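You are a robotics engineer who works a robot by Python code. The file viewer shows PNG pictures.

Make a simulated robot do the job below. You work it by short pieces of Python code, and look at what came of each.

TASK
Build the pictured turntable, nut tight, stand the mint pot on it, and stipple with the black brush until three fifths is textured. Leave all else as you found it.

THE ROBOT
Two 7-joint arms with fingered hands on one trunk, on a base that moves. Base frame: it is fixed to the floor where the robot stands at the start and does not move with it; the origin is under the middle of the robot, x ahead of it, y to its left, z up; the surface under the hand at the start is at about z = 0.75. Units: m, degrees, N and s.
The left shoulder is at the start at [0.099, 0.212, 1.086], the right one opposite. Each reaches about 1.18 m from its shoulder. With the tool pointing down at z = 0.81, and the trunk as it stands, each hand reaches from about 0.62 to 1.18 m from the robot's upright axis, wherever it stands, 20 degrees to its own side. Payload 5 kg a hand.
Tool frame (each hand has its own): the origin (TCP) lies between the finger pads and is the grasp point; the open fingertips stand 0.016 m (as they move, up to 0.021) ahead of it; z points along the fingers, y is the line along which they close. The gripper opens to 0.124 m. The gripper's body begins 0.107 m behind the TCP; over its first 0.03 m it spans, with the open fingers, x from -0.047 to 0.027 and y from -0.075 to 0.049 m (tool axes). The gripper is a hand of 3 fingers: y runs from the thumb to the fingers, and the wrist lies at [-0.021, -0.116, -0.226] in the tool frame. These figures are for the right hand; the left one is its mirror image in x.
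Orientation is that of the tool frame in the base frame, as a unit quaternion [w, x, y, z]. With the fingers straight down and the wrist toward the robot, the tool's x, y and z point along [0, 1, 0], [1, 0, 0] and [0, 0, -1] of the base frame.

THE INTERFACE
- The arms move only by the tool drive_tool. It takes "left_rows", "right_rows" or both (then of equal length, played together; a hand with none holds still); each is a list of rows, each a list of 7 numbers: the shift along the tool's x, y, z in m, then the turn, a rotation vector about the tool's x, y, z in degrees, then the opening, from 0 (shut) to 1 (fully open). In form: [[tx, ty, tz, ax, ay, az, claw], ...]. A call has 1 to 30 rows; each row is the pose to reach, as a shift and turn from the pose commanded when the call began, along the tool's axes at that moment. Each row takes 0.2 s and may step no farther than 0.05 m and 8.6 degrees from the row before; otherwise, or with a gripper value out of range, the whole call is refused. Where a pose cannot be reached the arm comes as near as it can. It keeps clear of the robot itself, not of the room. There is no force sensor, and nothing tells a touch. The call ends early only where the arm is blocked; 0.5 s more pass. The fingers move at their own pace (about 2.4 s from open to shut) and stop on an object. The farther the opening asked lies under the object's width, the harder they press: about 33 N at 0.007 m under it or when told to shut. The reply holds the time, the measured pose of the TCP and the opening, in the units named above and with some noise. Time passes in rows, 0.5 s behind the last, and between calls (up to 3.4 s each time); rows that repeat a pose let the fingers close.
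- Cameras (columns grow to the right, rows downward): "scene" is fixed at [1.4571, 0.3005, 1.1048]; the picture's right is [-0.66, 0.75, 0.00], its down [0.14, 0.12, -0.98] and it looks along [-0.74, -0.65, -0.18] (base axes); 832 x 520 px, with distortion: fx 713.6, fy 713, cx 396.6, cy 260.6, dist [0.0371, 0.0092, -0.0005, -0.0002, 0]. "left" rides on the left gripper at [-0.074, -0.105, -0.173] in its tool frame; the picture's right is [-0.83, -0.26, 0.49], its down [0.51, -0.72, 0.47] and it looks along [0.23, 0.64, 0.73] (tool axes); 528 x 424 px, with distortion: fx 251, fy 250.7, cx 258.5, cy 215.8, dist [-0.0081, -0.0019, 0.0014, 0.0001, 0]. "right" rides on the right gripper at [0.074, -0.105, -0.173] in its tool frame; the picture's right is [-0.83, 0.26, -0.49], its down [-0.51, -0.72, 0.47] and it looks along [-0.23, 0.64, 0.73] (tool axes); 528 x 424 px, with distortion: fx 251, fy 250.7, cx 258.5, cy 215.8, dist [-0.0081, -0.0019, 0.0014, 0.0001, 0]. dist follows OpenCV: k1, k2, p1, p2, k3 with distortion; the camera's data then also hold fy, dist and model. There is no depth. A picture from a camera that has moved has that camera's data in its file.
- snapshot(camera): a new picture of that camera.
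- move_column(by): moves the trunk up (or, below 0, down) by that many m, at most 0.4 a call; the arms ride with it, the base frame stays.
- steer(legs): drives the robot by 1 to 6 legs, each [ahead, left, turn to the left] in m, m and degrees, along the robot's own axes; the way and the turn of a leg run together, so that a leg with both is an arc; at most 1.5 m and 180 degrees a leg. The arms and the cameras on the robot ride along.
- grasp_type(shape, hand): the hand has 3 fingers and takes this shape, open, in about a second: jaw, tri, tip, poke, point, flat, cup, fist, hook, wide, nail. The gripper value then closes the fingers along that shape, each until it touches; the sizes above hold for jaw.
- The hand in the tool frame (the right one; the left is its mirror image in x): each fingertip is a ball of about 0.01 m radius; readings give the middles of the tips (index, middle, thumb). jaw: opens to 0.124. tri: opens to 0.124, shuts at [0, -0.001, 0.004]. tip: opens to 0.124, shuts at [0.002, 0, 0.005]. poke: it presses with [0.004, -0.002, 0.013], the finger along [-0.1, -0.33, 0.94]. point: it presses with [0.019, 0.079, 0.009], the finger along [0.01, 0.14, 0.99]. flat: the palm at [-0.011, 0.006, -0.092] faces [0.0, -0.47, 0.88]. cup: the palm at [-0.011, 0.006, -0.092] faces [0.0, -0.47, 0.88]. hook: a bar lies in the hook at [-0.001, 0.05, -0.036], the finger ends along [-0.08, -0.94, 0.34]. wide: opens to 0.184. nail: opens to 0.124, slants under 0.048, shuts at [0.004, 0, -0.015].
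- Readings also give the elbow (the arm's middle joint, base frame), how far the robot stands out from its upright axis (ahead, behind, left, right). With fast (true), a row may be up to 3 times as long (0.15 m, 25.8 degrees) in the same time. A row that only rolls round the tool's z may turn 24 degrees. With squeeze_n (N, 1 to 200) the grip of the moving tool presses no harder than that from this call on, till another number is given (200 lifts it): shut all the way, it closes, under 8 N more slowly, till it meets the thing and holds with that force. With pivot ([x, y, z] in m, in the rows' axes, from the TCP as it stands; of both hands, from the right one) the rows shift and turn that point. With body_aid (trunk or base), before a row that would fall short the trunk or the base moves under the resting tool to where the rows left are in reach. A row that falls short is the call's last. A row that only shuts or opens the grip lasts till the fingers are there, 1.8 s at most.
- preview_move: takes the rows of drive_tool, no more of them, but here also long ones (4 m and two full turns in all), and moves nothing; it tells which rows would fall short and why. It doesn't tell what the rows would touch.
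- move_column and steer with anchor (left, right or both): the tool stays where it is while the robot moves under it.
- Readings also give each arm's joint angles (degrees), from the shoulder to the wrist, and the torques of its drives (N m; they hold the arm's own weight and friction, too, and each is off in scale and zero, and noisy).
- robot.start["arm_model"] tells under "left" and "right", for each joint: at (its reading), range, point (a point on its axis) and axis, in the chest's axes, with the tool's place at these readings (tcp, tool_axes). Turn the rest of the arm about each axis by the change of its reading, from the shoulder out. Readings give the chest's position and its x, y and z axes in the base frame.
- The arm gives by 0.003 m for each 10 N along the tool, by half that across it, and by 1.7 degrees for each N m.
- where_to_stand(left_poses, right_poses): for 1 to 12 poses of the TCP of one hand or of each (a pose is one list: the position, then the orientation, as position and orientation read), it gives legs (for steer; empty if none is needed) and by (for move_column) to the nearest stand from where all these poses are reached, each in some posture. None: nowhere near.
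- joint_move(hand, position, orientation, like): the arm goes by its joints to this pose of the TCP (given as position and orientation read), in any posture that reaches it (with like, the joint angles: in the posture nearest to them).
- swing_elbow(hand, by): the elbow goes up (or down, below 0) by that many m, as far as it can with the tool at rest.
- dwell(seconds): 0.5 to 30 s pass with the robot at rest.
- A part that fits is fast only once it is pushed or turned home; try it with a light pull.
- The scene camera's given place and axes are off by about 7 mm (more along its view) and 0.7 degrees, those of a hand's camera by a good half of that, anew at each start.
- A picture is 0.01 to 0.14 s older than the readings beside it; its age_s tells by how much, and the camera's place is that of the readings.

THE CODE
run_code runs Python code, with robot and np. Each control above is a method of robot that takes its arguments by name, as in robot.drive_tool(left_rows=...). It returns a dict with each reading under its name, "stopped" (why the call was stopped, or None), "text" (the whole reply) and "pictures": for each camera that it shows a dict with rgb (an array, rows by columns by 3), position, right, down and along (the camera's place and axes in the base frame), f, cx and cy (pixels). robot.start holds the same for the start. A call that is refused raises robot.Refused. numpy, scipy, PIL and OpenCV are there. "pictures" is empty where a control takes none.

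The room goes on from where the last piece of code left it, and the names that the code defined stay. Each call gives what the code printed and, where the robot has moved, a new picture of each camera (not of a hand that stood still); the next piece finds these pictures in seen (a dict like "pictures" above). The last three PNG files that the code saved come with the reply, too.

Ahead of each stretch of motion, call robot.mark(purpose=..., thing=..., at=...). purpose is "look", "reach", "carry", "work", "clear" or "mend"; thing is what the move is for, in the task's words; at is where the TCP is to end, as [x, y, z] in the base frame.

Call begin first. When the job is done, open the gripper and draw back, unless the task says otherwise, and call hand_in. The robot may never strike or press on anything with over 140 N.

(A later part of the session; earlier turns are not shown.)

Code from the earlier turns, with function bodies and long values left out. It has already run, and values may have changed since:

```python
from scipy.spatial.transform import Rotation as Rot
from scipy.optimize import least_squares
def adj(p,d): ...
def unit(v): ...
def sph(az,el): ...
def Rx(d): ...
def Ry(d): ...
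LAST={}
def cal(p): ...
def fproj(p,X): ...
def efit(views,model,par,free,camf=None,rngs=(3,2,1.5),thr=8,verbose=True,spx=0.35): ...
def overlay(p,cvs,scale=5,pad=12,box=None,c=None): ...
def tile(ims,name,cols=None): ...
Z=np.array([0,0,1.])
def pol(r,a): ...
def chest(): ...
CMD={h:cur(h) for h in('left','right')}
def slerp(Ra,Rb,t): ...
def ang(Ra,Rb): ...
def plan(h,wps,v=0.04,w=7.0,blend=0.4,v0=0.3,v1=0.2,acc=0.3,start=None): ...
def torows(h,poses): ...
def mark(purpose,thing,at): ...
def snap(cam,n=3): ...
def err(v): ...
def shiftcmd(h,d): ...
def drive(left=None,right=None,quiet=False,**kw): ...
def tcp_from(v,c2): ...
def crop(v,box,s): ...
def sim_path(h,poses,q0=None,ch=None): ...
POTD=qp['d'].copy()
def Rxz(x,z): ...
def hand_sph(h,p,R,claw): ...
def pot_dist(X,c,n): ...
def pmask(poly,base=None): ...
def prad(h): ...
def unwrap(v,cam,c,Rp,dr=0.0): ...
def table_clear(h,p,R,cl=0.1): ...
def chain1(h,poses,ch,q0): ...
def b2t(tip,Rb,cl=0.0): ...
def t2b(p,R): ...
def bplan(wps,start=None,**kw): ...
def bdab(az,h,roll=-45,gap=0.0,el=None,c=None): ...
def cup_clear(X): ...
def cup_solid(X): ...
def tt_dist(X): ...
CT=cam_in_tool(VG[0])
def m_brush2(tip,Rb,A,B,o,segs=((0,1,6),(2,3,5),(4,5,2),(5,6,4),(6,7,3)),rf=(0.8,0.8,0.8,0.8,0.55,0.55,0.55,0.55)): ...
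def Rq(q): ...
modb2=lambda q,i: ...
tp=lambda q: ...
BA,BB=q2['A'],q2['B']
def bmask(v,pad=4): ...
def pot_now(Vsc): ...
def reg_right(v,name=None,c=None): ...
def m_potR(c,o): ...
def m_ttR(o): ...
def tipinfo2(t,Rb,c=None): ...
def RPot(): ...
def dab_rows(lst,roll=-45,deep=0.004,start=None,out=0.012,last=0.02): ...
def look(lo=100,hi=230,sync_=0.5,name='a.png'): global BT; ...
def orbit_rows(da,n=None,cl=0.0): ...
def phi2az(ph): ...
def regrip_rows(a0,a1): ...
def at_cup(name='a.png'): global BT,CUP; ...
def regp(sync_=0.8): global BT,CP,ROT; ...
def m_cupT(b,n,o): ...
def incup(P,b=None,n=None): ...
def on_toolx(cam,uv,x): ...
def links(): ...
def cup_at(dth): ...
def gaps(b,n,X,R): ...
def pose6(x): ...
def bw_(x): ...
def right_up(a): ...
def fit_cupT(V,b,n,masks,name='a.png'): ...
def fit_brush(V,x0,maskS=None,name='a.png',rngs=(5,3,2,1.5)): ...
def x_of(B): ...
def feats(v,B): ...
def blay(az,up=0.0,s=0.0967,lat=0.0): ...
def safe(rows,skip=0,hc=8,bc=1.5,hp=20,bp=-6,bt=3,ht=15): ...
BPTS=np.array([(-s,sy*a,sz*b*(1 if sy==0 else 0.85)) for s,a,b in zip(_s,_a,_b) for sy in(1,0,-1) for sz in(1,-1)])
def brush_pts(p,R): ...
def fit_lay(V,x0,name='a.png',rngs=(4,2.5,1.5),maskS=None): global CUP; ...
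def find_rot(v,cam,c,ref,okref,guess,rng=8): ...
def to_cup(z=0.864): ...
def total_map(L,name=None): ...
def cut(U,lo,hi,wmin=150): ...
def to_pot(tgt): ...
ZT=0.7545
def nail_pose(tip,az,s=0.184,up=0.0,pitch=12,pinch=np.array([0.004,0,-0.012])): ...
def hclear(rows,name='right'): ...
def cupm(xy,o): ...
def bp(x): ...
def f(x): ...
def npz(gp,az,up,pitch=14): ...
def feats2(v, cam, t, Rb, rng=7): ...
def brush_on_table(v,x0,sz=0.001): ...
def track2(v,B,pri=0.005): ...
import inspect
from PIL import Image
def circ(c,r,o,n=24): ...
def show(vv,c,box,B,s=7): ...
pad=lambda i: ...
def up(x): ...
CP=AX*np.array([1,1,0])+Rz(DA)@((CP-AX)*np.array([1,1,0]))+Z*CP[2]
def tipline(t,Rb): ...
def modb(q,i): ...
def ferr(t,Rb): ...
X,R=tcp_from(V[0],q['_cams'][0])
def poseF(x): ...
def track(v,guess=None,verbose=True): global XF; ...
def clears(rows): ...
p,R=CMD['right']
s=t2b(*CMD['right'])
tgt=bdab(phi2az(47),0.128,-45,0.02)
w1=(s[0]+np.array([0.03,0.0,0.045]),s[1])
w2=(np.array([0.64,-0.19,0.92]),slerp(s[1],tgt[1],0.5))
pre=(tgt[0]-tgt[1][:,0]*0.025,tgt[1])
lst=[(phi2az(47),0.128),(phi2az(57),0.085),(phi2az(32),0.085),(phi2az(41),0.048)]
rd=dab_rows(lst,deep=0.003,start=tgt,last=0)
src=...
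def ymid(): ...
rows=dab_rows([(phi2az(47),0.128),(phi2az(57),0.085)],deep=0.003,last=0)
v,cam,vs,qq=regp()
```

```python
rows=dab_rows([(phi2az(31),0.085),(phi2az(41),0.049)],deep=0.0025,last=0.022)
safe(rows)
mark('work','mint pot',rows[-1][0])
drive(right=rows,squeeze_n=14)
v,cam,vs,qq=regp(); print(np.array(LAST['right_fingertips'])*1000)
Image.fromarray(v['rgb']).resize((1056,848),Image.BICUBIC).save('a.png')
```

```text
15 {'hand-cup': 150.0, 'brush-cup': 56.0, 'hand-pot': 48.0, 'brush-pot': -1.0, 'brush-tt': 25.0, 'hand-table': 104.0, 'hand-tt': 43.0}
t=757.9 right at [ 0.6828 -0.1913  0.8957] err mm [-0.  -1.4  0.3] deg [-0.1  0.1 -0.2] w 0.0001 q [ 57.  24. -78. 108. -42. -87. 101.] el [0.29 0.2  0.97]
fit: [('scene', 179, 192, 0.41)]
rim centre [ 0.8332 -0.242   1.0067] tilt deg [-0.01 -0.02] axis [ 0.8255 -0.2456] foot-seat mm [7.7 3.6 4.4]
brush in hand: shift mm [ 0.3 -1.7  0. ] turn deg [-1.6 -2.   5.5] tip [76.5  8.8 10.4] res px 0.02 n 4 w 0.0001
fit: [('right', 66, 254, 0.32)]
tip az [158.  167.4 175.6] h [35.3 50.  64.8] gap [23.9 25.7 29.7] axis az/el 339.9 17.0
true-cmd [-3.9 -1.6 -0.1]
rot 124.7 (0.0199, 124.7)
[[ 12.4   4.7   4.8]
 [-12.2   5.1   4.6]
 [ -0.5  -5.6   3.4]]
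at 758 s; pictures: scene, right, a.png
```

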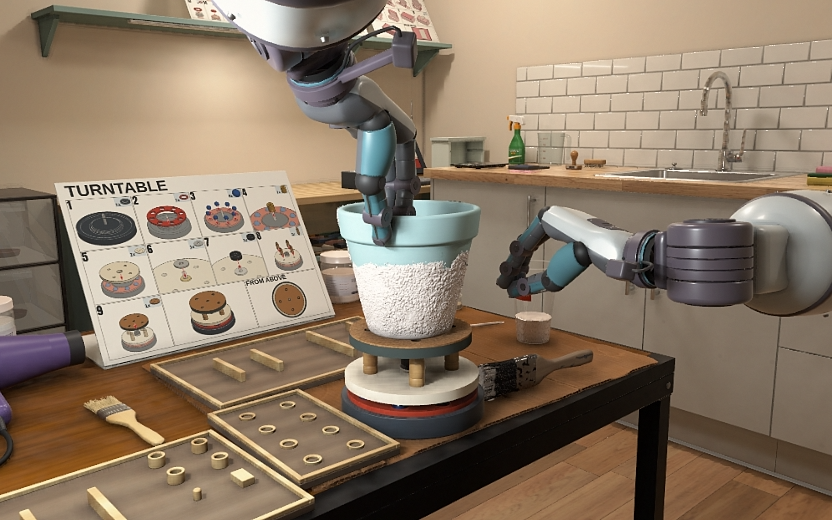

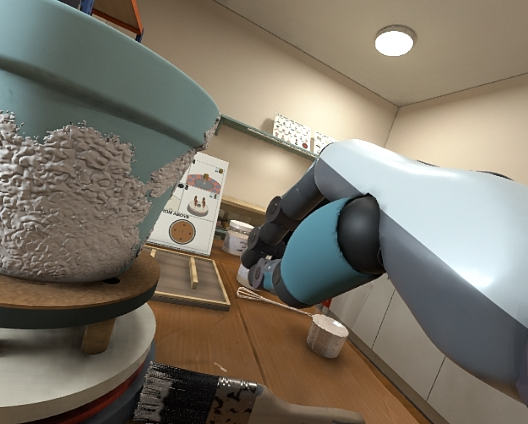

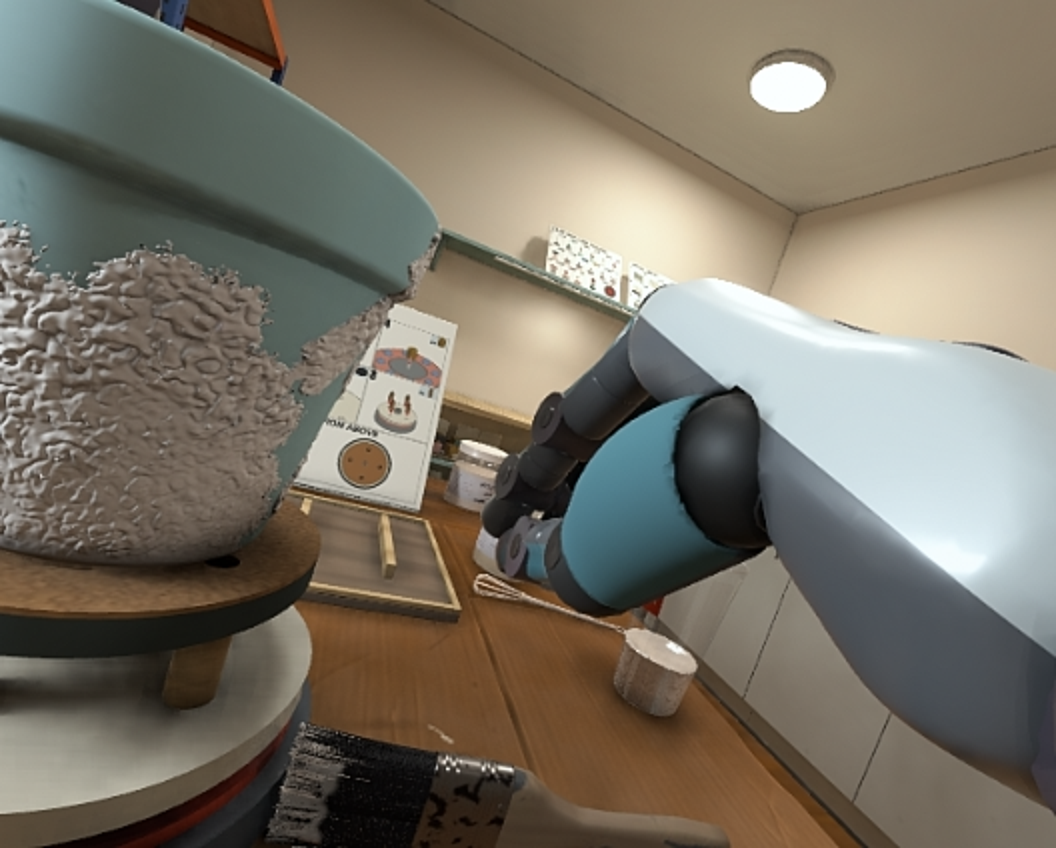

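```python
V=[snap('right',6),snap('scene',8),snap('left',6)]; C=[cal(x) for x in V]
Image.fromarray(V[2]['rgb']).resize((1056,848),Image.BICUBIC).save('a.png')
tile([crop(V[1],(420,300,640,440),4),crop(V[0],(100,320,380,424),3)],'b.png')
U7=unwrap(V[0],cam,CP,RPot(),dr=0.0005)
```

```text
at 758 s; pictures: a.png, b.png
```

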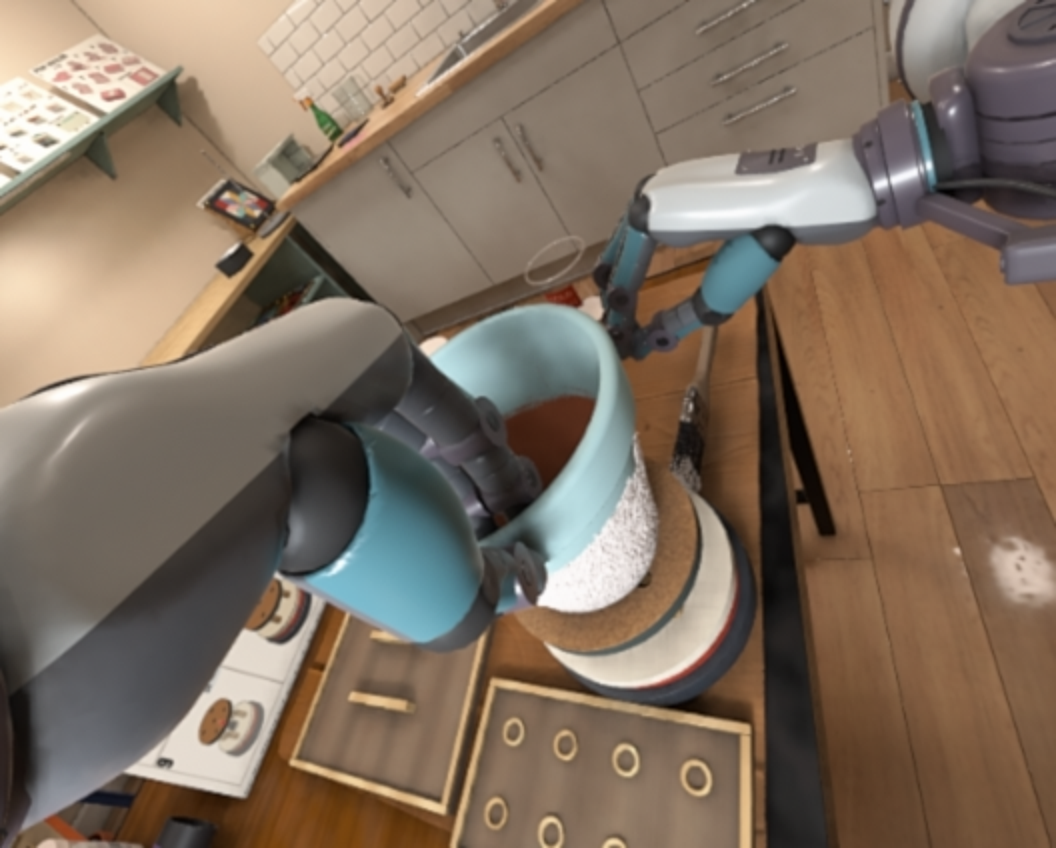

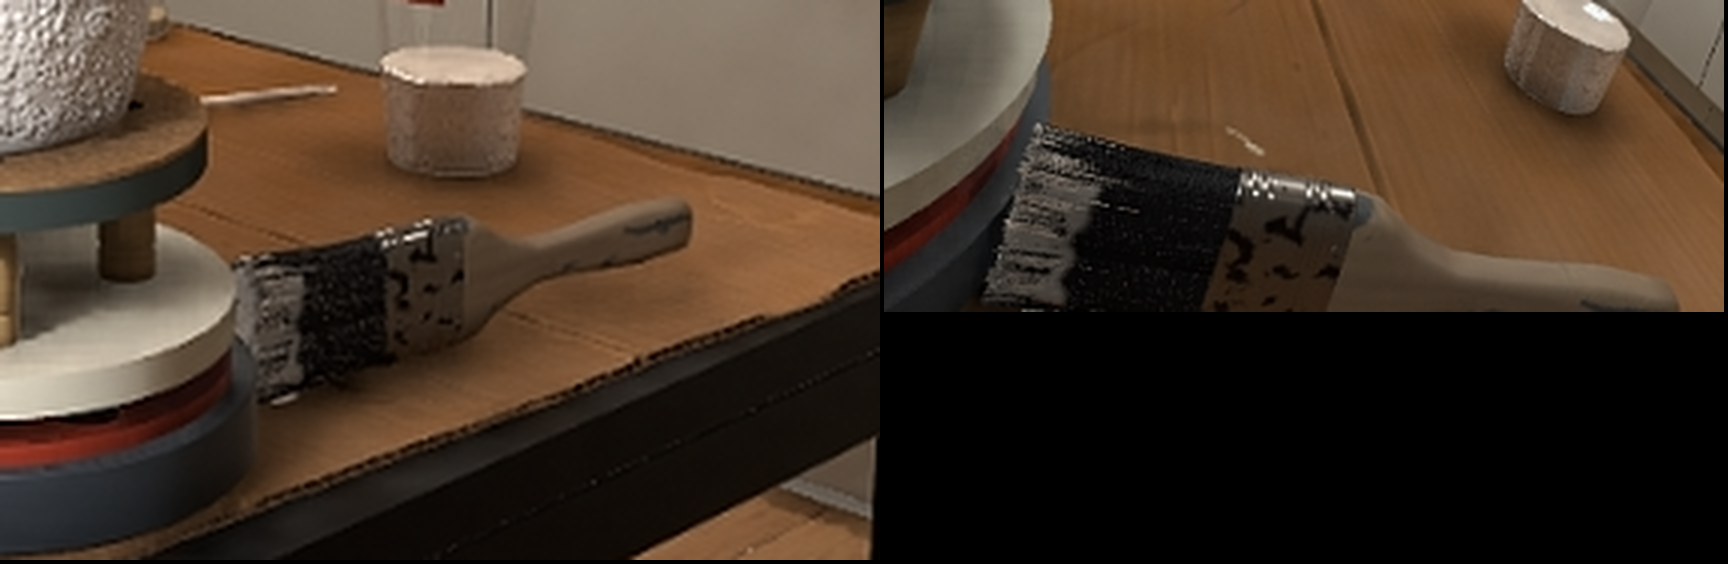

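```python
C[0]=cam
# triangulate ferrule corners (upper edge) from scene and right picture
def tri2(uvs,cs):
    f=lambda X:np.concatenate([fproj(c,X[None])[0]-uv for c,uv in zip(cs,uvs)]); s=least_squares(f,[0.65,-0.18,0.79],x_scale=0.001); return s.x,s.fun.round(1)
A=tri2([(420+378/4-.4,300+232/4-.4),(100+(1242-884)/3-.3,320+170/3-.3)],[C[1],C[0]]); B_=tri2([(420+466/4-.4,300+217/4-.4),(100+(1362-884)/3-.3,320+190/3-.3)],[C[1],C[0]]); E=tri2([(420+692/4-.4,300+222/4-.4),(100+(1680-884)/3-.3,320+312/3-.3)],[C[1],C[0]])
print(A,B_,E)
d=unit(np.r_[(A[0]-E[0])[:2],0]); tip0=np.r_[(A[0]+d*0.057)[:2],ZT+0.0225]; az0=np.degrees(np.arctan2(d[1],d[0])); print(tip0,az0)
def modb(q,i):
    t,Rb=bp(q['x']); o=C[i]['position']; sg=np.sign((o-t)@Rb[:,2])
    return m_brush2(t,Rb,BA,BB,o)+([('l',t+Rb@np.array([-0.0572,-0.015,sg*0.0074]),t+Rb@np.array([-0.0572,0.015,sg*0.0074]),0.0,6)] if i<2 else [])+(m_ttR(o)[:2] if i==0 else [])
q=efit(V,modb,dict(x=np.r_[tip0,az0,0,90],dv=np.zeros((3,6))),dict(x=[.003,.003,.001,2,1,2],dv=[[.001]*3+[.001]*3,[.0005]*3+[.0005]*3,[.001]*3+[.001]*3]),camf=lambda q,i:adj(C[i],q['dv'][i]),rngs=(4,3,2,1.5),thr=5)
print(q['x'].round(4),q['_sd']['x'].round(4)); XS=q['x'].copy(); t,Rb=bp(XS); print(Rb.round(2))
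tile([overlay(x,modb(q,i)[:11 if i<2 else 10],600,pad=25,c=c) for i,(x,c) in enumerate(zip(V,q['_cams']))],'a.png')
```

```text
(array([ 0.691 , -0.1841,  0.7994]), array([ 0.,  0., -0., -0.])) (array([ 0.6574, -0.1735,  0.8   ]), array([-1.3, -1.2,  0.4,  0.9])) (array([ 0.5392, -0.1479,  0.7722]), array([ 0.7,  0.1, -0.3, -0.2]))
[ 0.7465 -0.1973  0.777 ] -13.416820706619054
fit: [('right', 76, 182, 0.14), ('scene', 68, 92, 0.27), ('left', 66, 80, 0.22)]
[  0.7474  -0.1984   0.7769 -14.5288   0.6209  86.8556] [0.0005 0.0007 0.0007 0.2906 0.2473 0.6911]
[[ 0.97 -0.    0.25]
 [-0.25 -0.06  0.97]
 [ 0.01 -1.   -0.05]]
at 758 s; pictures: a.png
```

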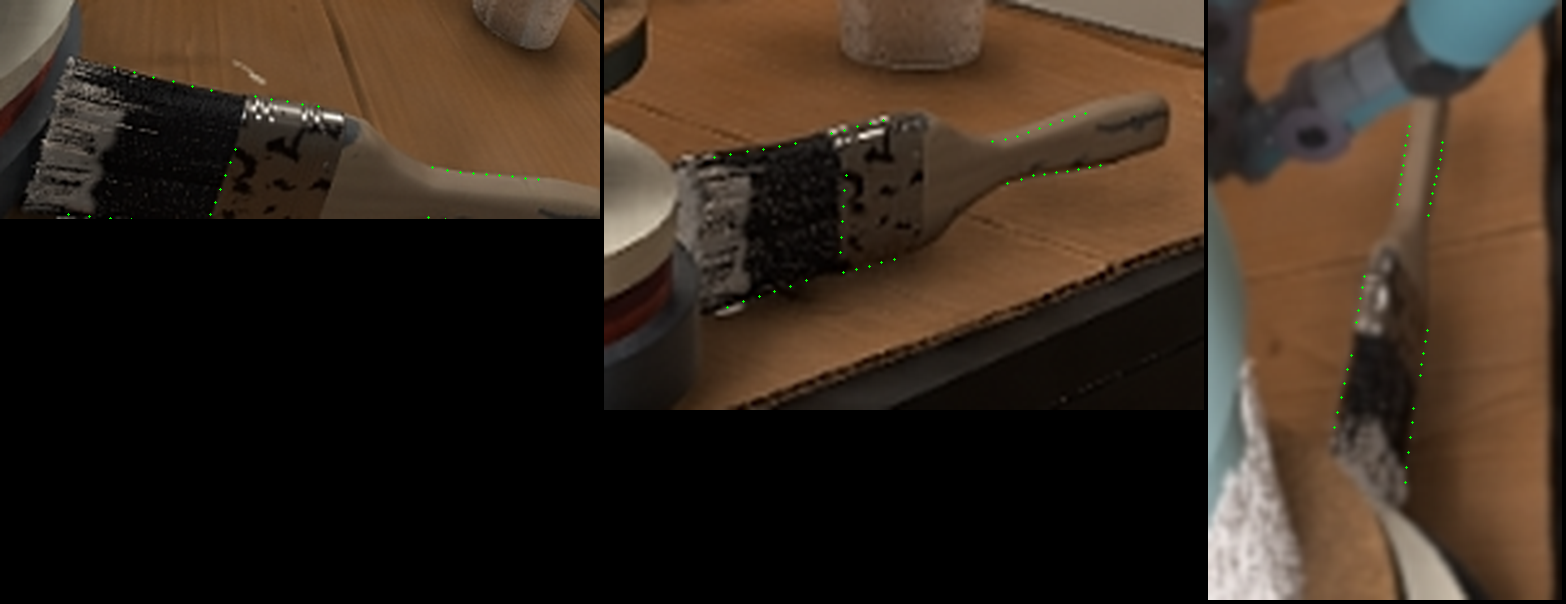

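```python
def BTe(s=0.178,zt=0.0025,slant=0):
    Rr=Ry(slant)@Rx(90) if 'Ry' in globals() else Rx(90); return dict(t=np.array([0,0,zt])+Rr[:,0]*s,R=Rr)
print('Ry' in globals())
for slant in(0,-10,10):
  BT=BTe(slant=slant); g=b2t(t,Rxz(pol(1,XS[3]),-Z)@Rx(90))
  for az in(58,50,42):
    e=b2t(*blay(az))
    up_=(g[0]+np.array([-0.04,0.005,0.06]),g[1]); mid=(np.array([0.44,-0.22,0.95]),slerp(g[1],e[1],0.6))
    o=chain1('right',[CMD['right'],(g[0]+Z*0.05,g[1]),g[:2],up_,mid,(e[0]+Z*0.04,e[1]),e[:2]],chest(),LAST['right_joint angles'])
    print(slant,az,e[0].round(3),e[1][:,2].round(2),[(round(a[1],4),round(a[2])) for a in o],o[-1][0].round(),o[-1][3][3].round(2),o[-1][3][5].round(2))
print([j['range'] for j in robot.start['arm_model']['right']['joints']] if 'joints' in robot.start['arm_model']['right'] else robot.start['arm_model']['right'].keys())
```

```text
True
0 58 [ 0.433 -0.352  0.884] [ 0.85 -0.53 -0.  ] [(np.float64(0.0), 27), (np.float64(0.0), 30), (np.float64(0.0), 29), (np.float64(0.0), 26), (np.float64(0.0), 24), (np.float64(0.0158), 7)] [ 63.  14. -16.  19. -25.  91.  59.] [0.34 0.13 1.01] [ 0.24 -0.23  0.78]
0 50 [ 0.424 -0.345  0.884] [ 0.77 -0.64 -0.  ] [(np.float64(0.0), 27), (np.float64(0.0), 30), (np.float64(0.0), 29), (np.float64(0.0), 26), (np.float64(0.0), 36), (np.float64(0.0), 28)] [ 56.  12.  -2.  30. -34.  84.  59.] [0.35 0.17 0.97] [ 0.24 -0.21  0.77]
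0 42 [ 0.416 -0.337  0.884] [ 0.67 -0.74 -0.  ] [(np.float64(0.0), 27), (np.float64(0.0), 30), (np.float64(0.0), 29), (np.float64(0.0), 26), (np.float64(0.0), 30), (np.float64(0.0), 30)] [ 49.   7.  12.  44. -44.  76.  60.] [0.38 0.21 0.92] [ 0.25 -0.18  0.77]
-10 58 [ 0.433 -0.352  0.884] [ 0.93 -0.37  0.01] [(np.float64(0.0), 29), (np.float64(0.0), 34), (np.float64(0.0), 30), (np.float64(0.0), 27), (np.float64(0.0249), 0), (np.float64(0.0464), 0)] [ 73.  12. -31.   2. -16. 105.  62.] [0.36 0.08 1.06] [ 0.23 -0.25  0.8 ]
-10 50 [ 0.424 -0.345  0.884] [ 0.87 -0.5   0.01] [(np.float64(0.0), 29), (np.float64(0.0), 34), (np.float64(0.0), 30), (np.float64(0.0), 27), (np.float64(0.0), 20), (np.float64(0.0177), 3)] [ 70.  13. -20.   5. -24. 100.  58.] [0.35 0.09 1.05] [ 0.22 -0.23  0.78]
-10 42 [ 0.416 -0.337  0.884] [ 0.79 -0.62  0.01] [(np.float64(0.0), 29), (np.float64(0.0), 34), (np.float64(0.0), 30), (np.float64(0.0), 27), (np.float64(0.0), 36), (np.float64(0.0), 25)] [ 58.  13.  -5.  27. -32.  87.  59.] [0.34 0.16 0.98] [ 0.23 -0.21  0.77]
10 58 [ 0.433 -0.352  0.884] [ 0.74 -0.67 -0.01] [(np.float64(0.0), 18), (np.float64(0.0), 20), (np.float64(0.0), 19), (np.float64(0.0), 25), (np.float64(0.0), 33), (np.float64(0.0), 30)] [ 55.  10.   3.  32. -39.  82.  59.] [0.36 0.17 0.96] [ 0.25 -0.21  0.77]
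10 50 [ 0.424 -0.345  0.884] [ 0.64 -0.77 -0.01] [(np.float64(0.0), 18), (np.float64(0.0), 20), (np.float64(0.0), 19), (np.float64(0.0), 25), (np.float64(0.0), 28), (np.float64(0.0), 28)] [ 48.   5.  14.  45. -47.  75.  59.] [0.4  0.21 0.92] [ 0.27 -0.18  0.77]
10 42 [ 0.417 -0.337  0.884] [ 0.53 -0.85 -0.01] [(np.float64(0.0), 18), (np.float64(0.0), 20), (np.float64(0.0), 19), (np.float64(0.0), 25), (np.float64(0.0796), 0), (np.float64(0.0873), 0)] [  80.   33. -116.   54.  -95.  -85.  172.] [0.21 0.13 1.1 ] [ 0.28 -0.15  0.77]
dict_keys(['at', 'range', 'point', 'axis', 'slides', 'tcp', 'tool_axes', 'ax', 'pt', 'rg'])
at 758 s; pictures: none, as the robot has not moved
```

```python
SL=4; BT=BTe(s=0.180,zt=0.003,slant=SL)
RbS=Rxz(sph(XS[3],0.3),-Z)@Rx(89); g=b2t(t,RbS); print(g[0],g[1].round(2))
p,R=CMD['right']
rows=plan('right',[(np.array([0.615,-0.162,0.865]),slerp(R,g[1],0.75),0.26),(g[0]+Z*0.035,g[1],0.3),(g[0],g[1],0.3)],v=0.03,w=7.5,blend=0.4)
print(hclear(rows))
Bw=t+BPTS@Rb.T
print([round(1000*min((np.linalg.norm(Bw-x_,axis=1).min()-r_) for x_,r_ in zip(*hand_sph('right',*r)))) for r in rows])
AZL=53
LOOK=(np.array([0.575,-0.155,0.975]),Rxz(sph(38,0),-Z)@Rx(45))
def carry_rows(s0):
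    w1=(s0[0]-s0[1][:,0]*0.02+Z*0.02,s0[1]); w2=(s0[0]+np.array([-0.07,0.01,0.10]),slerp(s0[1],LOOK[1],0.25))
    return bplan([w1,w2,LOOK],start=s0,v=0.028,w=7.5,blend=0.4)
c1=carry_rows((t,RbS)); c2=bplan([blay(AZL,0.045),blay(AZL,0.012)],start=LOOK,v=0.022,w=7.0)
allr=rows[1::3]+[rows[-1]]+c1[1::2]+[c1[-1]]+c2[::1]
print(len(rows),len(c1),len(c2),len(allr))
print(robot.preview_move(right_rows=torows('right',allr))['text'])
for k,(q_,e_,m_,pts) in enumerate(sim_path('right',rows+c1+c2)):
    if k%2==0 or k==len(rows+c1+c2)-1: print((rows+c1+c2)[k][0].round(3),q_.round(),round(e_,4),round(m_),pts[3].round(2),pts[5].round(2))
```

```text
[ 0.5733 -0.1532  0.7789] [[ 0.97 -0.25 -0.07]
 [-0.25 -0.97 -0.  ]
 [-0.06  0.02 -1.  ]]
[[154. 148. 138. 126. 114.  99.  78.  65.  62.  63.  63.]
 [ 81.  88.  99. 111. 118. 117. 117. 120. 123. 125. 126.]
 [ 73.  78.  88.  99. 111. 125. 135. 149. 153. 151. 148.]
 [117. 112. 106. 100.  94.  87.  70.  50.  28.  14.   8.]]
[75, 70, 64, 59, 58, 60, 49, 30, 16, 13, 13]
11 14 11 24
every row is in reach
right fingertips at the last pose, as now bent (base frame): [[0.441, -0.343, 0.903], [0.425, -0.36, 0.902], [0.432, -0.35, 0.891]]
[ 0.676 -0.189  0.894] [ 57.  25. -78. 109. -39. -86.  99.] 0.0 29 [0.28 0.2  0.97] [0.7  0.05 0.97]
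[ 0.656 -0.181  0.884] [ 58.  27. -75. 112. -26. -87.  92.] 0.0 28 [0.26 0.2  0.98] [0.68 0.04 1.  ]
[ 0.631 -0.169  0.872] [ 60.  29. -70. 114.  -9. -90.  84.] 0.0 25 [0.25 0.19 0.99] [0.65 0.02 1.04]
[ 0.598 -0.158  0.844] [ 61.  31. -67. 112.   6. -91.  77.] 0.0 24 [0.23 0.19 1.01] [ 0.62 -0.01  1.05]
[ 0.573 -0.153  0.799] [ 60.  32. -67. 108.  12. -88.  73.] 0.0 27 [0.22 0.2  1.01] [ 0.6  -0.04  1.02]
[ 0.573 -0.153  0.779] [ 59.  32. -68. 106.  11. -86.  74.] 0.0 29 [0.23 0.21 1.  ] [ 0.6  -0.04  1.  ]
[ 0.557 -0.15   0.796] [ 59.  34. -67. 109.  12. -87.  73.] 0.0 28 [0.21 0.21 1.01] [ 0.58 -0.03  1.02]
[ 0.525 -0.165  0.832] [ 60.  40. -65. 113.  13. -79.  70.] 0.0 31 [0.17 0.23 1.04] [ 0.53 -0.02  1.04]
[ 0.492 -0.188  0.87 ] [ 61.  47. -64. 115.  12. -65.  66.] 0.0 29 [0.12 0.25 1.07] [ 0.47 -0.02  1.06]
[ 0.466 -0.215  0.898] [ 60.  53. -63. 113.  10. -45.  62.] 0.0 31 [0.09 0.28 1.09] [ 0.4  -0.03  1.06]
[ 0.447 -0.239  0.929] [ 60.  57. -62. 109.   9. -24.  59.] 0.0 35 [0.07 0.3  1.11] [ 0.34 -0.04  1.05]
[ 0.435 -0.258  0.963] [ 62.  59. -62. 104.   8.  -6.  56.] 0.0 40 [0.06 0.3  1.13] [ 0.3  -0.07  1.05]
[ 0.432 -0.264  0.977] [ 63.  59. -62. 102.   7.   0.  56.] 0.0 42 [0.06 0.3  1.13] [ 0.28 -0.08  1.06]
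[ 0.43  -0.275  0.969] [ 56.  55. -54.  97.   6.   8.  54.] 0.0 47 [0.08 0.31 1.09] [ 0.27 -0.09  1.02]
[ 0.428 -0.298  0.954] [ 50.  47. -45.  85.   6.  26.  49.] 0.0 59 [0.12 0.3  1.03] [ 0.25 -0.12  0.95]
[ 0.427 -0.323  0.94 ] [ 51.  38. -42.  69.   7.  46.  47.] 0.0 61 [0.18 0.26 1.  ] [ 0.24 -0.16  0.88]
[ 0.426 -0.347  0.927] [ 57.  27. -41.  46.   8.  69.  47.] 0.0 44 [0.25 0.2  0.99] [ 0.24 -0.21  0.82]
[ 0.426 -0.349  0.9  ] [ 59.  23. -42.  36.   7.  77.  47.] 0.0 34 [0.28 0.18 0.99] [ 0.24 -0.21  0.78]
[ 0.426 -0.349  0.896] [ 59.  23. -42.  35.   7.  77.  47.] 0.0 33 [0.28 0.17 0.99] [ 0.24 -0.21  0.78]
at 758 s; pictures: scene
```

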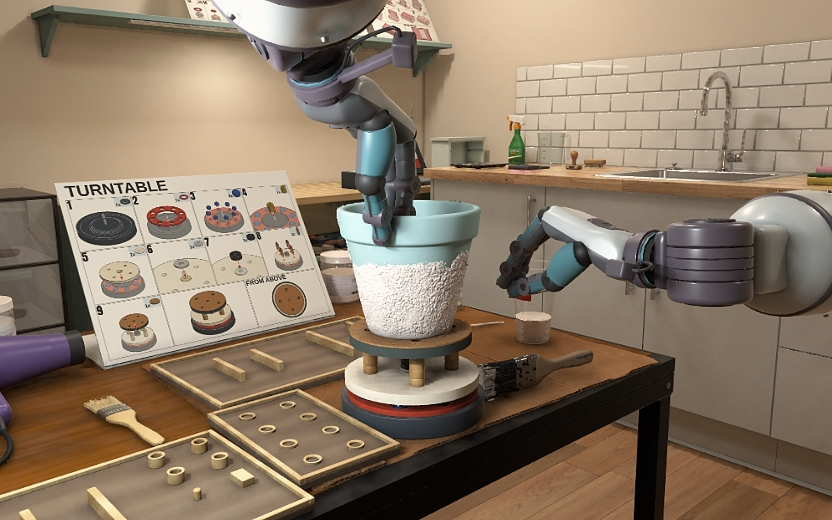

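```python
mark('mend','black brush',g[0])
assert hclear(rows).min()>5
drive(right=rows,squeeze_n=20)
V=[snap('right',6),snap('scene',8),snap('left',5)]; C=[cal(x) for x in V]; err(V[0])
V[0]['mask']=pmask([[(236,325),(238,290),(250,280),(278,280),(284,258),(248,245),(250,200),(330,130),(528,160),(528,424),(300,345)]])
q=efit(V,modb,dict(x=XS,dv=np.zeros((3,6))),dict(x=[.001,.001,.001,.5,.5,1],dv=[[.002]*3+[.001]*3,[.0005]*3+[.0005]*3,[.001]*3+[.001]*3]),camf=lambda q,i:adj(C[i],q['dv'][i]),rngs=(4,3,2,1.5),thr=5)
print(q['x'].round(4)); t,Rb=bp(q['x']); X,R=tcp_from(V[0],q['_cams'][0]); print('true-cmd',((X-CMD['right'][0])*1000).round(1))
BE=dict(t=R.T@(t-X),R=R.T@Rb); print('handle at s=.18 in tool',((BE['t']-BE['R'][:,0]*0.18)*1000).round(1),np.degrees(Rot.from_matrix(BE['R']@Rx(-90)).as_rotvec()).round(1))
tile([overlay(x,modb(q,i)[:11 if i<2 else 10],780,pad=30,c=c) for i,(x,c) in enumerate(zip(V[:2],q['_cams']))],'a.png')
```

```text
t=760.6 right at [ 0.5784 -0.1519  0.7786] err mm [ 5.1  1.3 -0.3] deg [-0.1 -0.  -0. ] w 0.0358 q [ 60.  31. -68. 106.  11. -87.  74.] el [0.23 0.2  1.  ]
right tcp [ 0.5775 -0.1516  0.7793] - cmd mm [4.2 1.6 0.4] deg [-0.07  0.08 -0.16]
fit: [('right', 94, 182, 0.23), ('scene', 62, 92, 0.33), ('left', 52, 80, 0.18)]
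[  0.7455  -0.1971   0.777  -14.4157   1.0139  86.9458]
true-cmd [ 2.1 -0.2 -0.4]
handle at s=.18 in tool [-4.  -0.2  4.9] [-2.   4.8 -0.2]
at 761 s; pictures: scene, right, a.png
```

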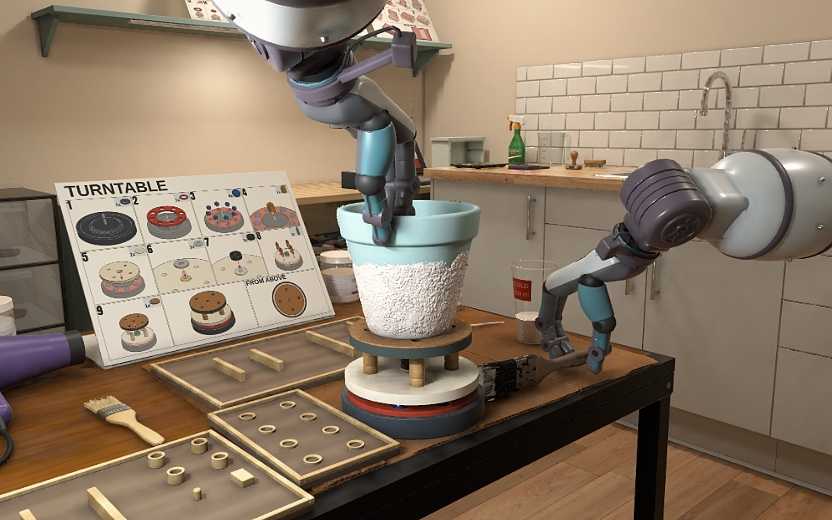

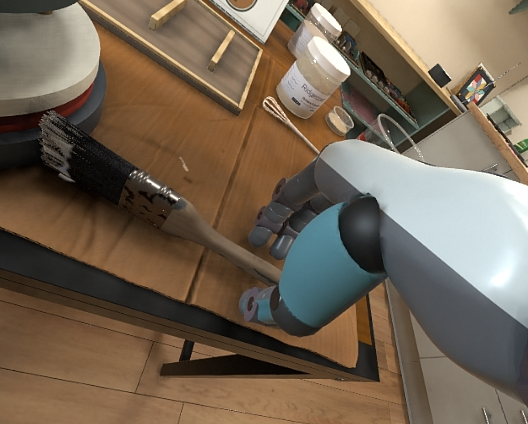

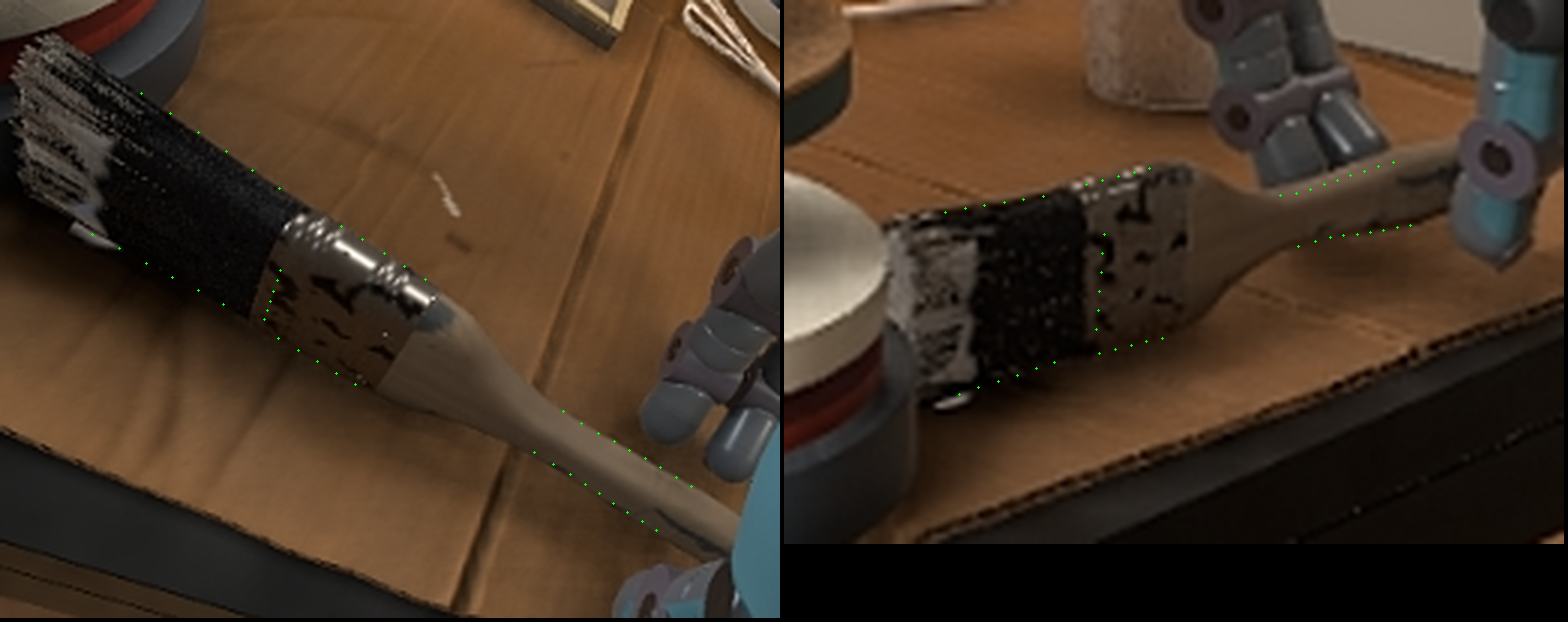

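```python
shiftcmd('right',0.8*(X-CMD['right'][0]))
p,R=CMD['right']; p=p-Z*0.0006
drive(right=[(p,R,0.2),(p,R,0.13),(p,R,0.0)],squeeze_n=16)
print(np.array(LAST['right_fingertips'])*1000,LAST['right_width'])
BT=dict(t=BE['t']+BE['R'][:,0]*0.0022-np.array([0,0,0.0006]),R=BE['R'])
MKE=pmask([[(240,320),(241,284),(252,274),(274,272),(278,262),(244,252),(248,200),(330,130),(528,160),(528,424),(300,345)]])
def fit_hand(v,B,sg=(.001,.0006,.002,.03,.05,.015),rngs=(4,2.5,1.5),name='a.png'):
    v['mask']=MKE; pv=B['t']-B['R'][:,0]*0.178
    def ps(x): Rr=Rot.from_rotvec(x[3:]).as_matrix(); return pv+x[:3]+Rr@(B['t']-pv),Rr@B['R']
    def md(q,i):
        t_,R_=ps(q['x']); return m_brush2(t_,R_,BA,BB,CT['position'])+[('l',t_+R_@np.array([-s_,-0.014,0.0074]),t_+R_@np.array([-s_,0.014,0.0074]),0.0,6) for s_ in(0.0572,0.0915)]
    cc=dict(CT); cc['rgb']=v['rgb']
    q=efit([v],md,dict(x=np.zeros(6)),dict(x=list(sg)),camf=lambda q,i:cc,rngs=rngs,thr=5)
    t_,R_=ps(q['x']); print('handle in tool',((t_-R_[:,0]*0.178)*1000).round(1),'turn',np.degrees(Rot.from_matrix(R_@Rx(-90)).as_rotvec()).round(1),'tip',(t_*1000).round(1),'w',LAST['right_width'])
    if name: Image.fromarray(overlay(v,md(q,0),900,pad=25,c=cc)).save(name)
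    return dict(t=t_,R=R_)
BT=fit_hand(snap('right',5),BT,rngs=(2,1.5))
```

```text
t=763.1 right at [ 0.5767 -0.1523  0.7779] err mm [ 1.7  1.1 -0.1] deg [-0.1 -0.  -0. ] w 0.0083 q [ 59.  31. -68. 106.  11. -87.  74.] el [0.23 0.2  1.  ]
[[ 12.2  12.5   5.2]
 [-12.   12.4   5.3]
 [ -0.8 -13.9   3.4]] 0.0083
fit: [('right', 78, 104, 0.17)]
handle in tool [ 1.2 -0.1  2. ] turn [-1.1  3.8  0.1] tip [178.8   0.3  -9.8] w 0.0083
at 763 s; pictures: scene, right, a.png
```

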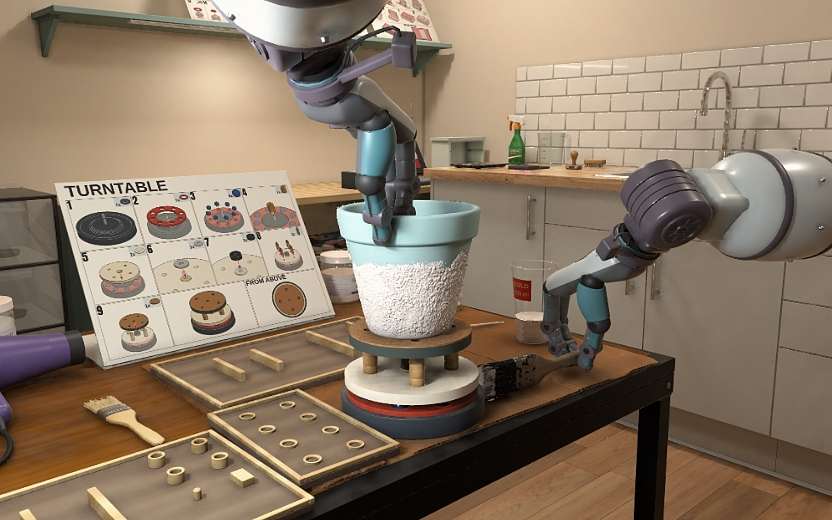

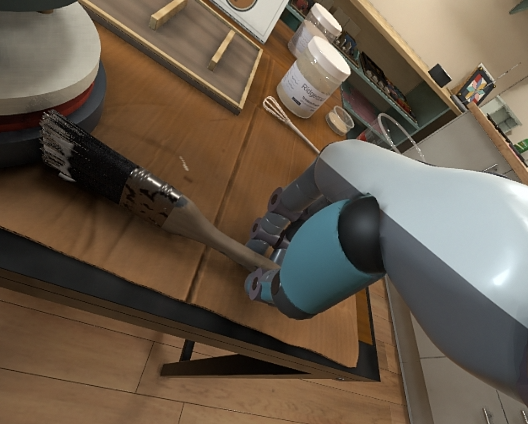

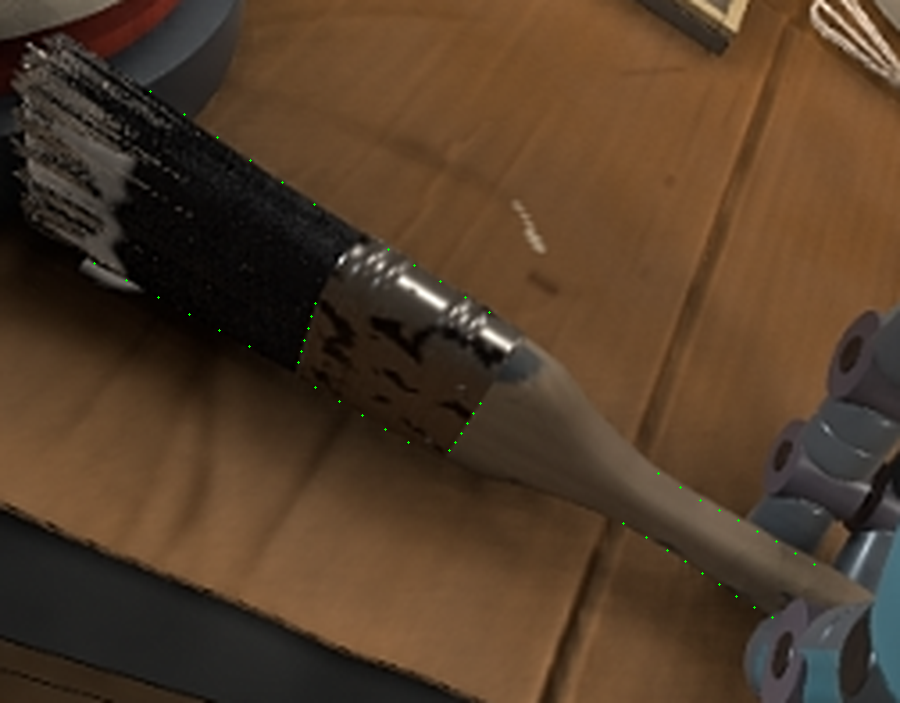

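```python
def clears(rows):
    o=[]
    for p,R,cl in rows:
        X,r=hand_sph('right',p,R,max(cl,0.1)); B=brush_pts(p,R)
        o.append([(cup_solid(X)-r).min(),cup_clear(B),(pot_dist(X,CP,Z)-r).min(),pot_dist(B,CP,Z).min(),tt_dist(B).min(),table_clear('right',p,R,max(cl,0.1)),(tt_dist(X)-r).min()])
    return dict(zip(('hand-cup','brush-cup','hand-pot','brush-pot','brush-tt','hand-table','hand-tt'),(np.min(o,0)*1000).round()))
s0=t2b(*CMD['right']); print(s0[0])
w1=(s0[0]-s0[1][:,0]*0.014+Z*0.008,s0[1]); w2=(s0[0]+np.array([-0.055,0.014,0.045]),s0[1]@Rx(-18))
rows=bplan([w1,w2],v=0.02,w=6,blend=0.4,v0=0.35)
safe(rows,skip=1,ht=8,bt=0)
mark('carry','black brush',b2t(*blay(AZL))[0])
drive(right=rows,squeeze_n=16)
print(np.array(LAST['right_fingertips'])*1000)
BT=fit_hand(snap('right',5),BT,rngs=(7,4,2.5,1.5))
```

```text
[ 0.7483 -0.1986  0.7763]
7 {'hand-cup': 61.0, 'brush-cup': 113.0, 'hand-pot': 133.0, 'brush-pot': 79.0, 'brush-tt': 8.0, 'hand-table': 13.0, 'hand-tt': 156.0}
t=765.0 right at [ 0.5227 -0.14    0.8241] err mm [ 2.6 -1.2  1.2] deg [-0.2 -0.1  0.1] w 0.0072 q [ 56.  40. -71. 117.  -8. -85.  81.] el [0.17 0.25 1.01]
[[ 12.2  12.5   5.2]
 [-13.1  12.1   4.1]
 [ -0.8 -13.9   3.4]]
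fit: [('right', 88, 104, 0.2)]
handle in tool [1.1 0.1 2.2] turn [-1.1  0.9  0.8] tip [179.    2.5  -0.6] w 0.0072
at 765 s; pictures: scene, right, a.png
```

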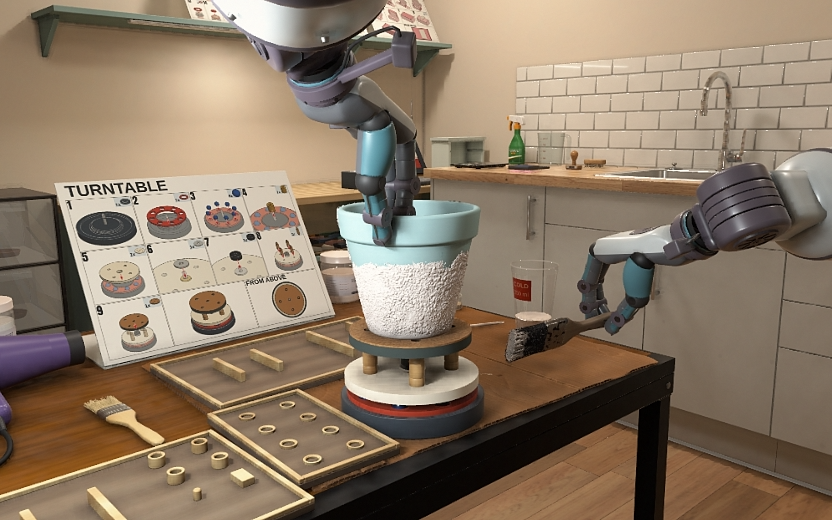

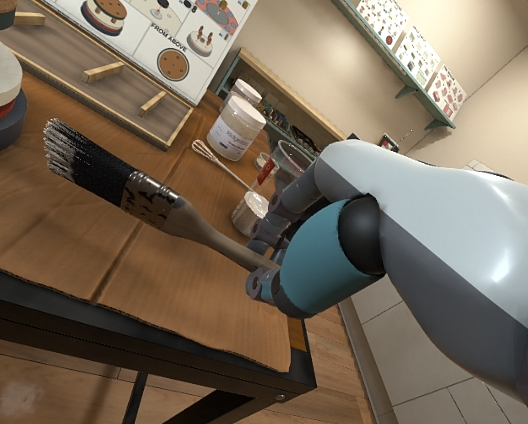

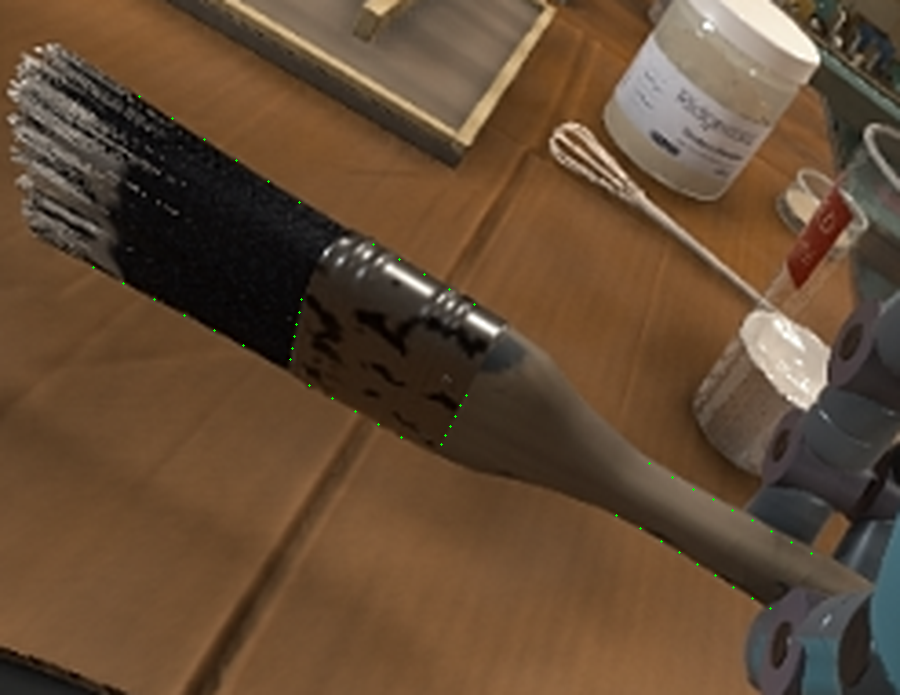

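```python
def camat(p,R):
    c=dict(CT); c['position']=p+R@CT['position']
    for k in('right','down','along'): c[k]=R@CT[k]
    return c
PP=np.array([np.r_[CP[:2],CP[2]-POTD[5]+h]+pol(float(prad(h)),a) for h in(0.0,0.14) for a in(100,160,220)])
for az,rl,zz in((30,45,0.965),(35,40,0.965),(35,30,0.965),(42,40,0.965),(42,30,0.965),(42,50,0.965)):
    Lk=(np.array([0.575,-0.165,zz]),Rxz(sph(az,0),-Z)@Rx(rl)); p,R,_=b2t(*Lk); c=camat(p,R)
    print(az,rl,p.round(3),c['position'].round(2),fproj(c,PP).round().tolist())
```

```text
30 45 [ 0.419 -0.253  0.967] [ 0.39 -0.05  1.02] [[-84.0, 129.0], [-32.0, 154.0], [14.0, 162.0], [-67.0, -6.0], [26.0, 53.0], [88.0, 90.0]]
35 40 [ 0.427 -0.266  0.966] [ 0.38 -0.06  1.  ] [[-70.0, 147.0], [-22.0, 171.0], [22.0, 181.0], [-41.0, 24.0], [40.0, 75.0], [97.0, 112.0]]
35 30 [ 0.427 -0.266  0.966] [ 0.37 -0.06  0.96] [[-102.0, 165.0], [-51.0, 190.0], [-4.0, 203.0], [-49.0, 45.0], [31.0, 95.0], [84.0, 135.0]]
42 40 [ 0.441 -0.283  0.966] [ 0.36 -0.09  1.  ] [[-34.0, 159.0], [6.0, 181.0], [46.0, 191.0], [-5.0, 46.0], [63.0, 89.0], [117.0, 125.0]]
42 30 [ 0.441 -0.283  0.966] [ 0.36 -0.08  0.96] [[-63.0, 179.0], [-21.0, 201.0], [22.0, 214.0], [-16.0, 68.0], [52.0, 110.0], [103.0, 147.0]]
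42 50 [ 0.441 -0.284  0.967] [ 0.37 -0.09  1.03] [[-10.0, 138.0], [27.0, 160.0], [66.0, 168.0], [1.0, 22.0], [71.0, 68.0], [129.0, 101.0]]
at 765 s; pictures: none, as the robot has not moved
```

```python
PP=np.array([np.r_[CP[:2],CP[2]-POTD[5]+h]+pol(float(prad(h)),a) for h in(0.0,0.05,0.1,0.14) for a in(125,145,165,185,205)])
bm=pmask([[(35,115),(60,108),(190,190),(250,240),(250,200),(330,130),(528,160),(528,424),(240,330),(240,285),(150,235),(45,190)]])
e=b2t(*blay(AZL,0.045)); p0,R0=CMD['right']; res=[]
for az in range(20,76,5):
  for el in(10,0,-10,-20,-30):
    for rl in range(20,81,10):
      for zz in(0.95,0.99):
        Rb_=Rxz(sph(az,el),-Z)@Rx(rl); R=Rb_@BT['R'].T; p=np.array([0.44,-0.26,zz]); uv=fproj(camat(p,R),PP)
        if uv[:,0].min()<8 or uv[:,1].min()<8 or uv[:,0].max()>500 or uv[:,1].max()>415: continue
        hid=bm[uv[:,1].astype(int),uv[:,0].astype(int)].astype(bool).mean()
        res.append((round(ang(R0,R)+ang(R,e[1])),round(hid,2),az,el,rl,zz,uv.min(0).round().tolist(),uv.max(0).round().tolist()))
print(ang(R0,e[1]))
for r_ in sorted([r_ for r_ in res if r_[1]<=0.05])[:10]: print(r_)
```

```text
95.37724410758044
(110, np.float64(0.0), 60, 10, 20, 0.99, [26.0, 206.0], [129.0, 309.0])
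(116, np.float64(0.0), 65, 10, 20, 0.99, [50.0, 214.0], [144.0, 312.0])
(123, np.float64(0.0), 70, 10, 20, 0.99, [72.0, 222.0], [158.0, 315.0])
(127, np.float64(0.0), 30, -30, 20, 0.95, [14.0, 8.0], [161.0, 105.0])
(128, np.float64(0.0), 40, -30, 30, 0.95, [58.0, 26.0], [184.0, 122.0])
(129, np.float64(0.0), 50, -20, 50, 0.95, [90.0, 17.0], [203.0, 128.0])
(131, np.float64(0.0), 75, 10, 20, 0.99, [93.0, 229.0], [172.0, 318.0])
(132, np.float64(0.0), 45, -30, 40, 0.95, [84.0, 16.0], [203.0, 116.0])
(132, np.float64(0.05), 45, -30, 40, 0.99, [57.0, 27.0], [181.0, 126.0])
(133, np.float64(0.0), 55, -20, 50, 0.95, [108.0, 38.0], [213.0, 140.0])
at 765 s; pictures: none, as the robot has not moved
```

```python
Rb_=Rxz(sph(62,10),-Z)@Rx(21); RL=Rb_@BT['R'].T; PL=np.array([0.44,-0.265,0.985])
p,R=CMD['right']
Rm=Rxz(sph(5,3),-Z)@Rx(38)@BT['R'].T
rows=plan('right',[(np.array([0.485,-0.16,0.93]),Rm,0.0),(PL,RL,0.0)],v=0.028,w=7.5,blend=0.5)
safe(rows,hc=25,bc=25)
for k,(q_,e_,m_,pts) in enumerate(sim_path('right',rows)):
    if k%3==0 or k==len(rows)-1: print(rows[k][0].round(3),q_.round(),round(e_,4),round(m_),pts[3].round(2),pts[5].round(2))
drive(right=rows,squeeze_n=16)
print(np.array(LAST['right_fingertips'])*1000)
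v=snap('right',10); vs=snap('scene',6); BT=fit_hand(v,BT,rngs=(7,4,2.5,1.5),name='b.png')
Image.fromarray(v['rgb'][170:360,0:230]).resize((1150,950),Image.LANCZOS).save('a.png')
```

```text
16 {'hand-cup': 63.0, 'brush-cup': 70.0, 'hand-pot': 200.0, 'brush-pot': 104.0, 'brush-tt': 56.0, 'hand-table': 50.0, 'hand-tt': 212.0}
[ 0.518 -0.14   0.829] [ 56.  41. -71. 117. -10. -84.  81.] 0.0 27 [0.16 0.25 1.02] [0.55 0.05 1.  ]
[ 0.502 -0.15   0.878] [ 54.  49. -72. 122. -24. -70.  88.] 0.0 22 [0.12 0.29 1.05] [0.5  0.08 1.  ]
[ 0.482 -0.171  0.928] [ 53.  57. -69. 119. -44. -46. 105.] 0.0 25 [0.07 0.33 1.08] [0.42 0.07 0.98]
[ 0.465 -0.207  0.955] [ 49.  58. -59. 107. -90. -20. 154.] 0.0 18 [0.07 0.35 1.09] [ 0.32 -0.    0.98]
[ 0.448 -0.246  0.975] [ 112.   47. -142.   88. -102.  -62.  172.] 0.1497 0 [0.11 0.16 1.31] [ 0.24 -0.1   0.97]
[ 0.44  -0.265  0.985] [ 115.   39. -147.   78. -102.  -76.  172.] 0.2226 0 [0.15 0.11 1.33] [ 0.24 -0.17  1.  ]
t=769.8 right at [ 0.4419 -0.2653  0.9854] err mm [ 1.9 -0.3  0.4] deg [-0.5 -0.  -0.2] w 0.0062 q [ 46.  35. -23.  76. -32.  54.  90.] el [0.19 0.28 0.97]
[[ 12.   12.    4.7]
 [-11.6  13.7   4.4]
 [ -0.7 -14.4   3.5]]
fit: [('right', 50, 104, 0.37)]
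handle in tool [ 2.6 -0.2  3.6] turn [-2.  -0.4  0.2] tip [180.6   0.4   4.9] w 0.0062
at 770 s; pictures: scene, right, b.png, a.png
```

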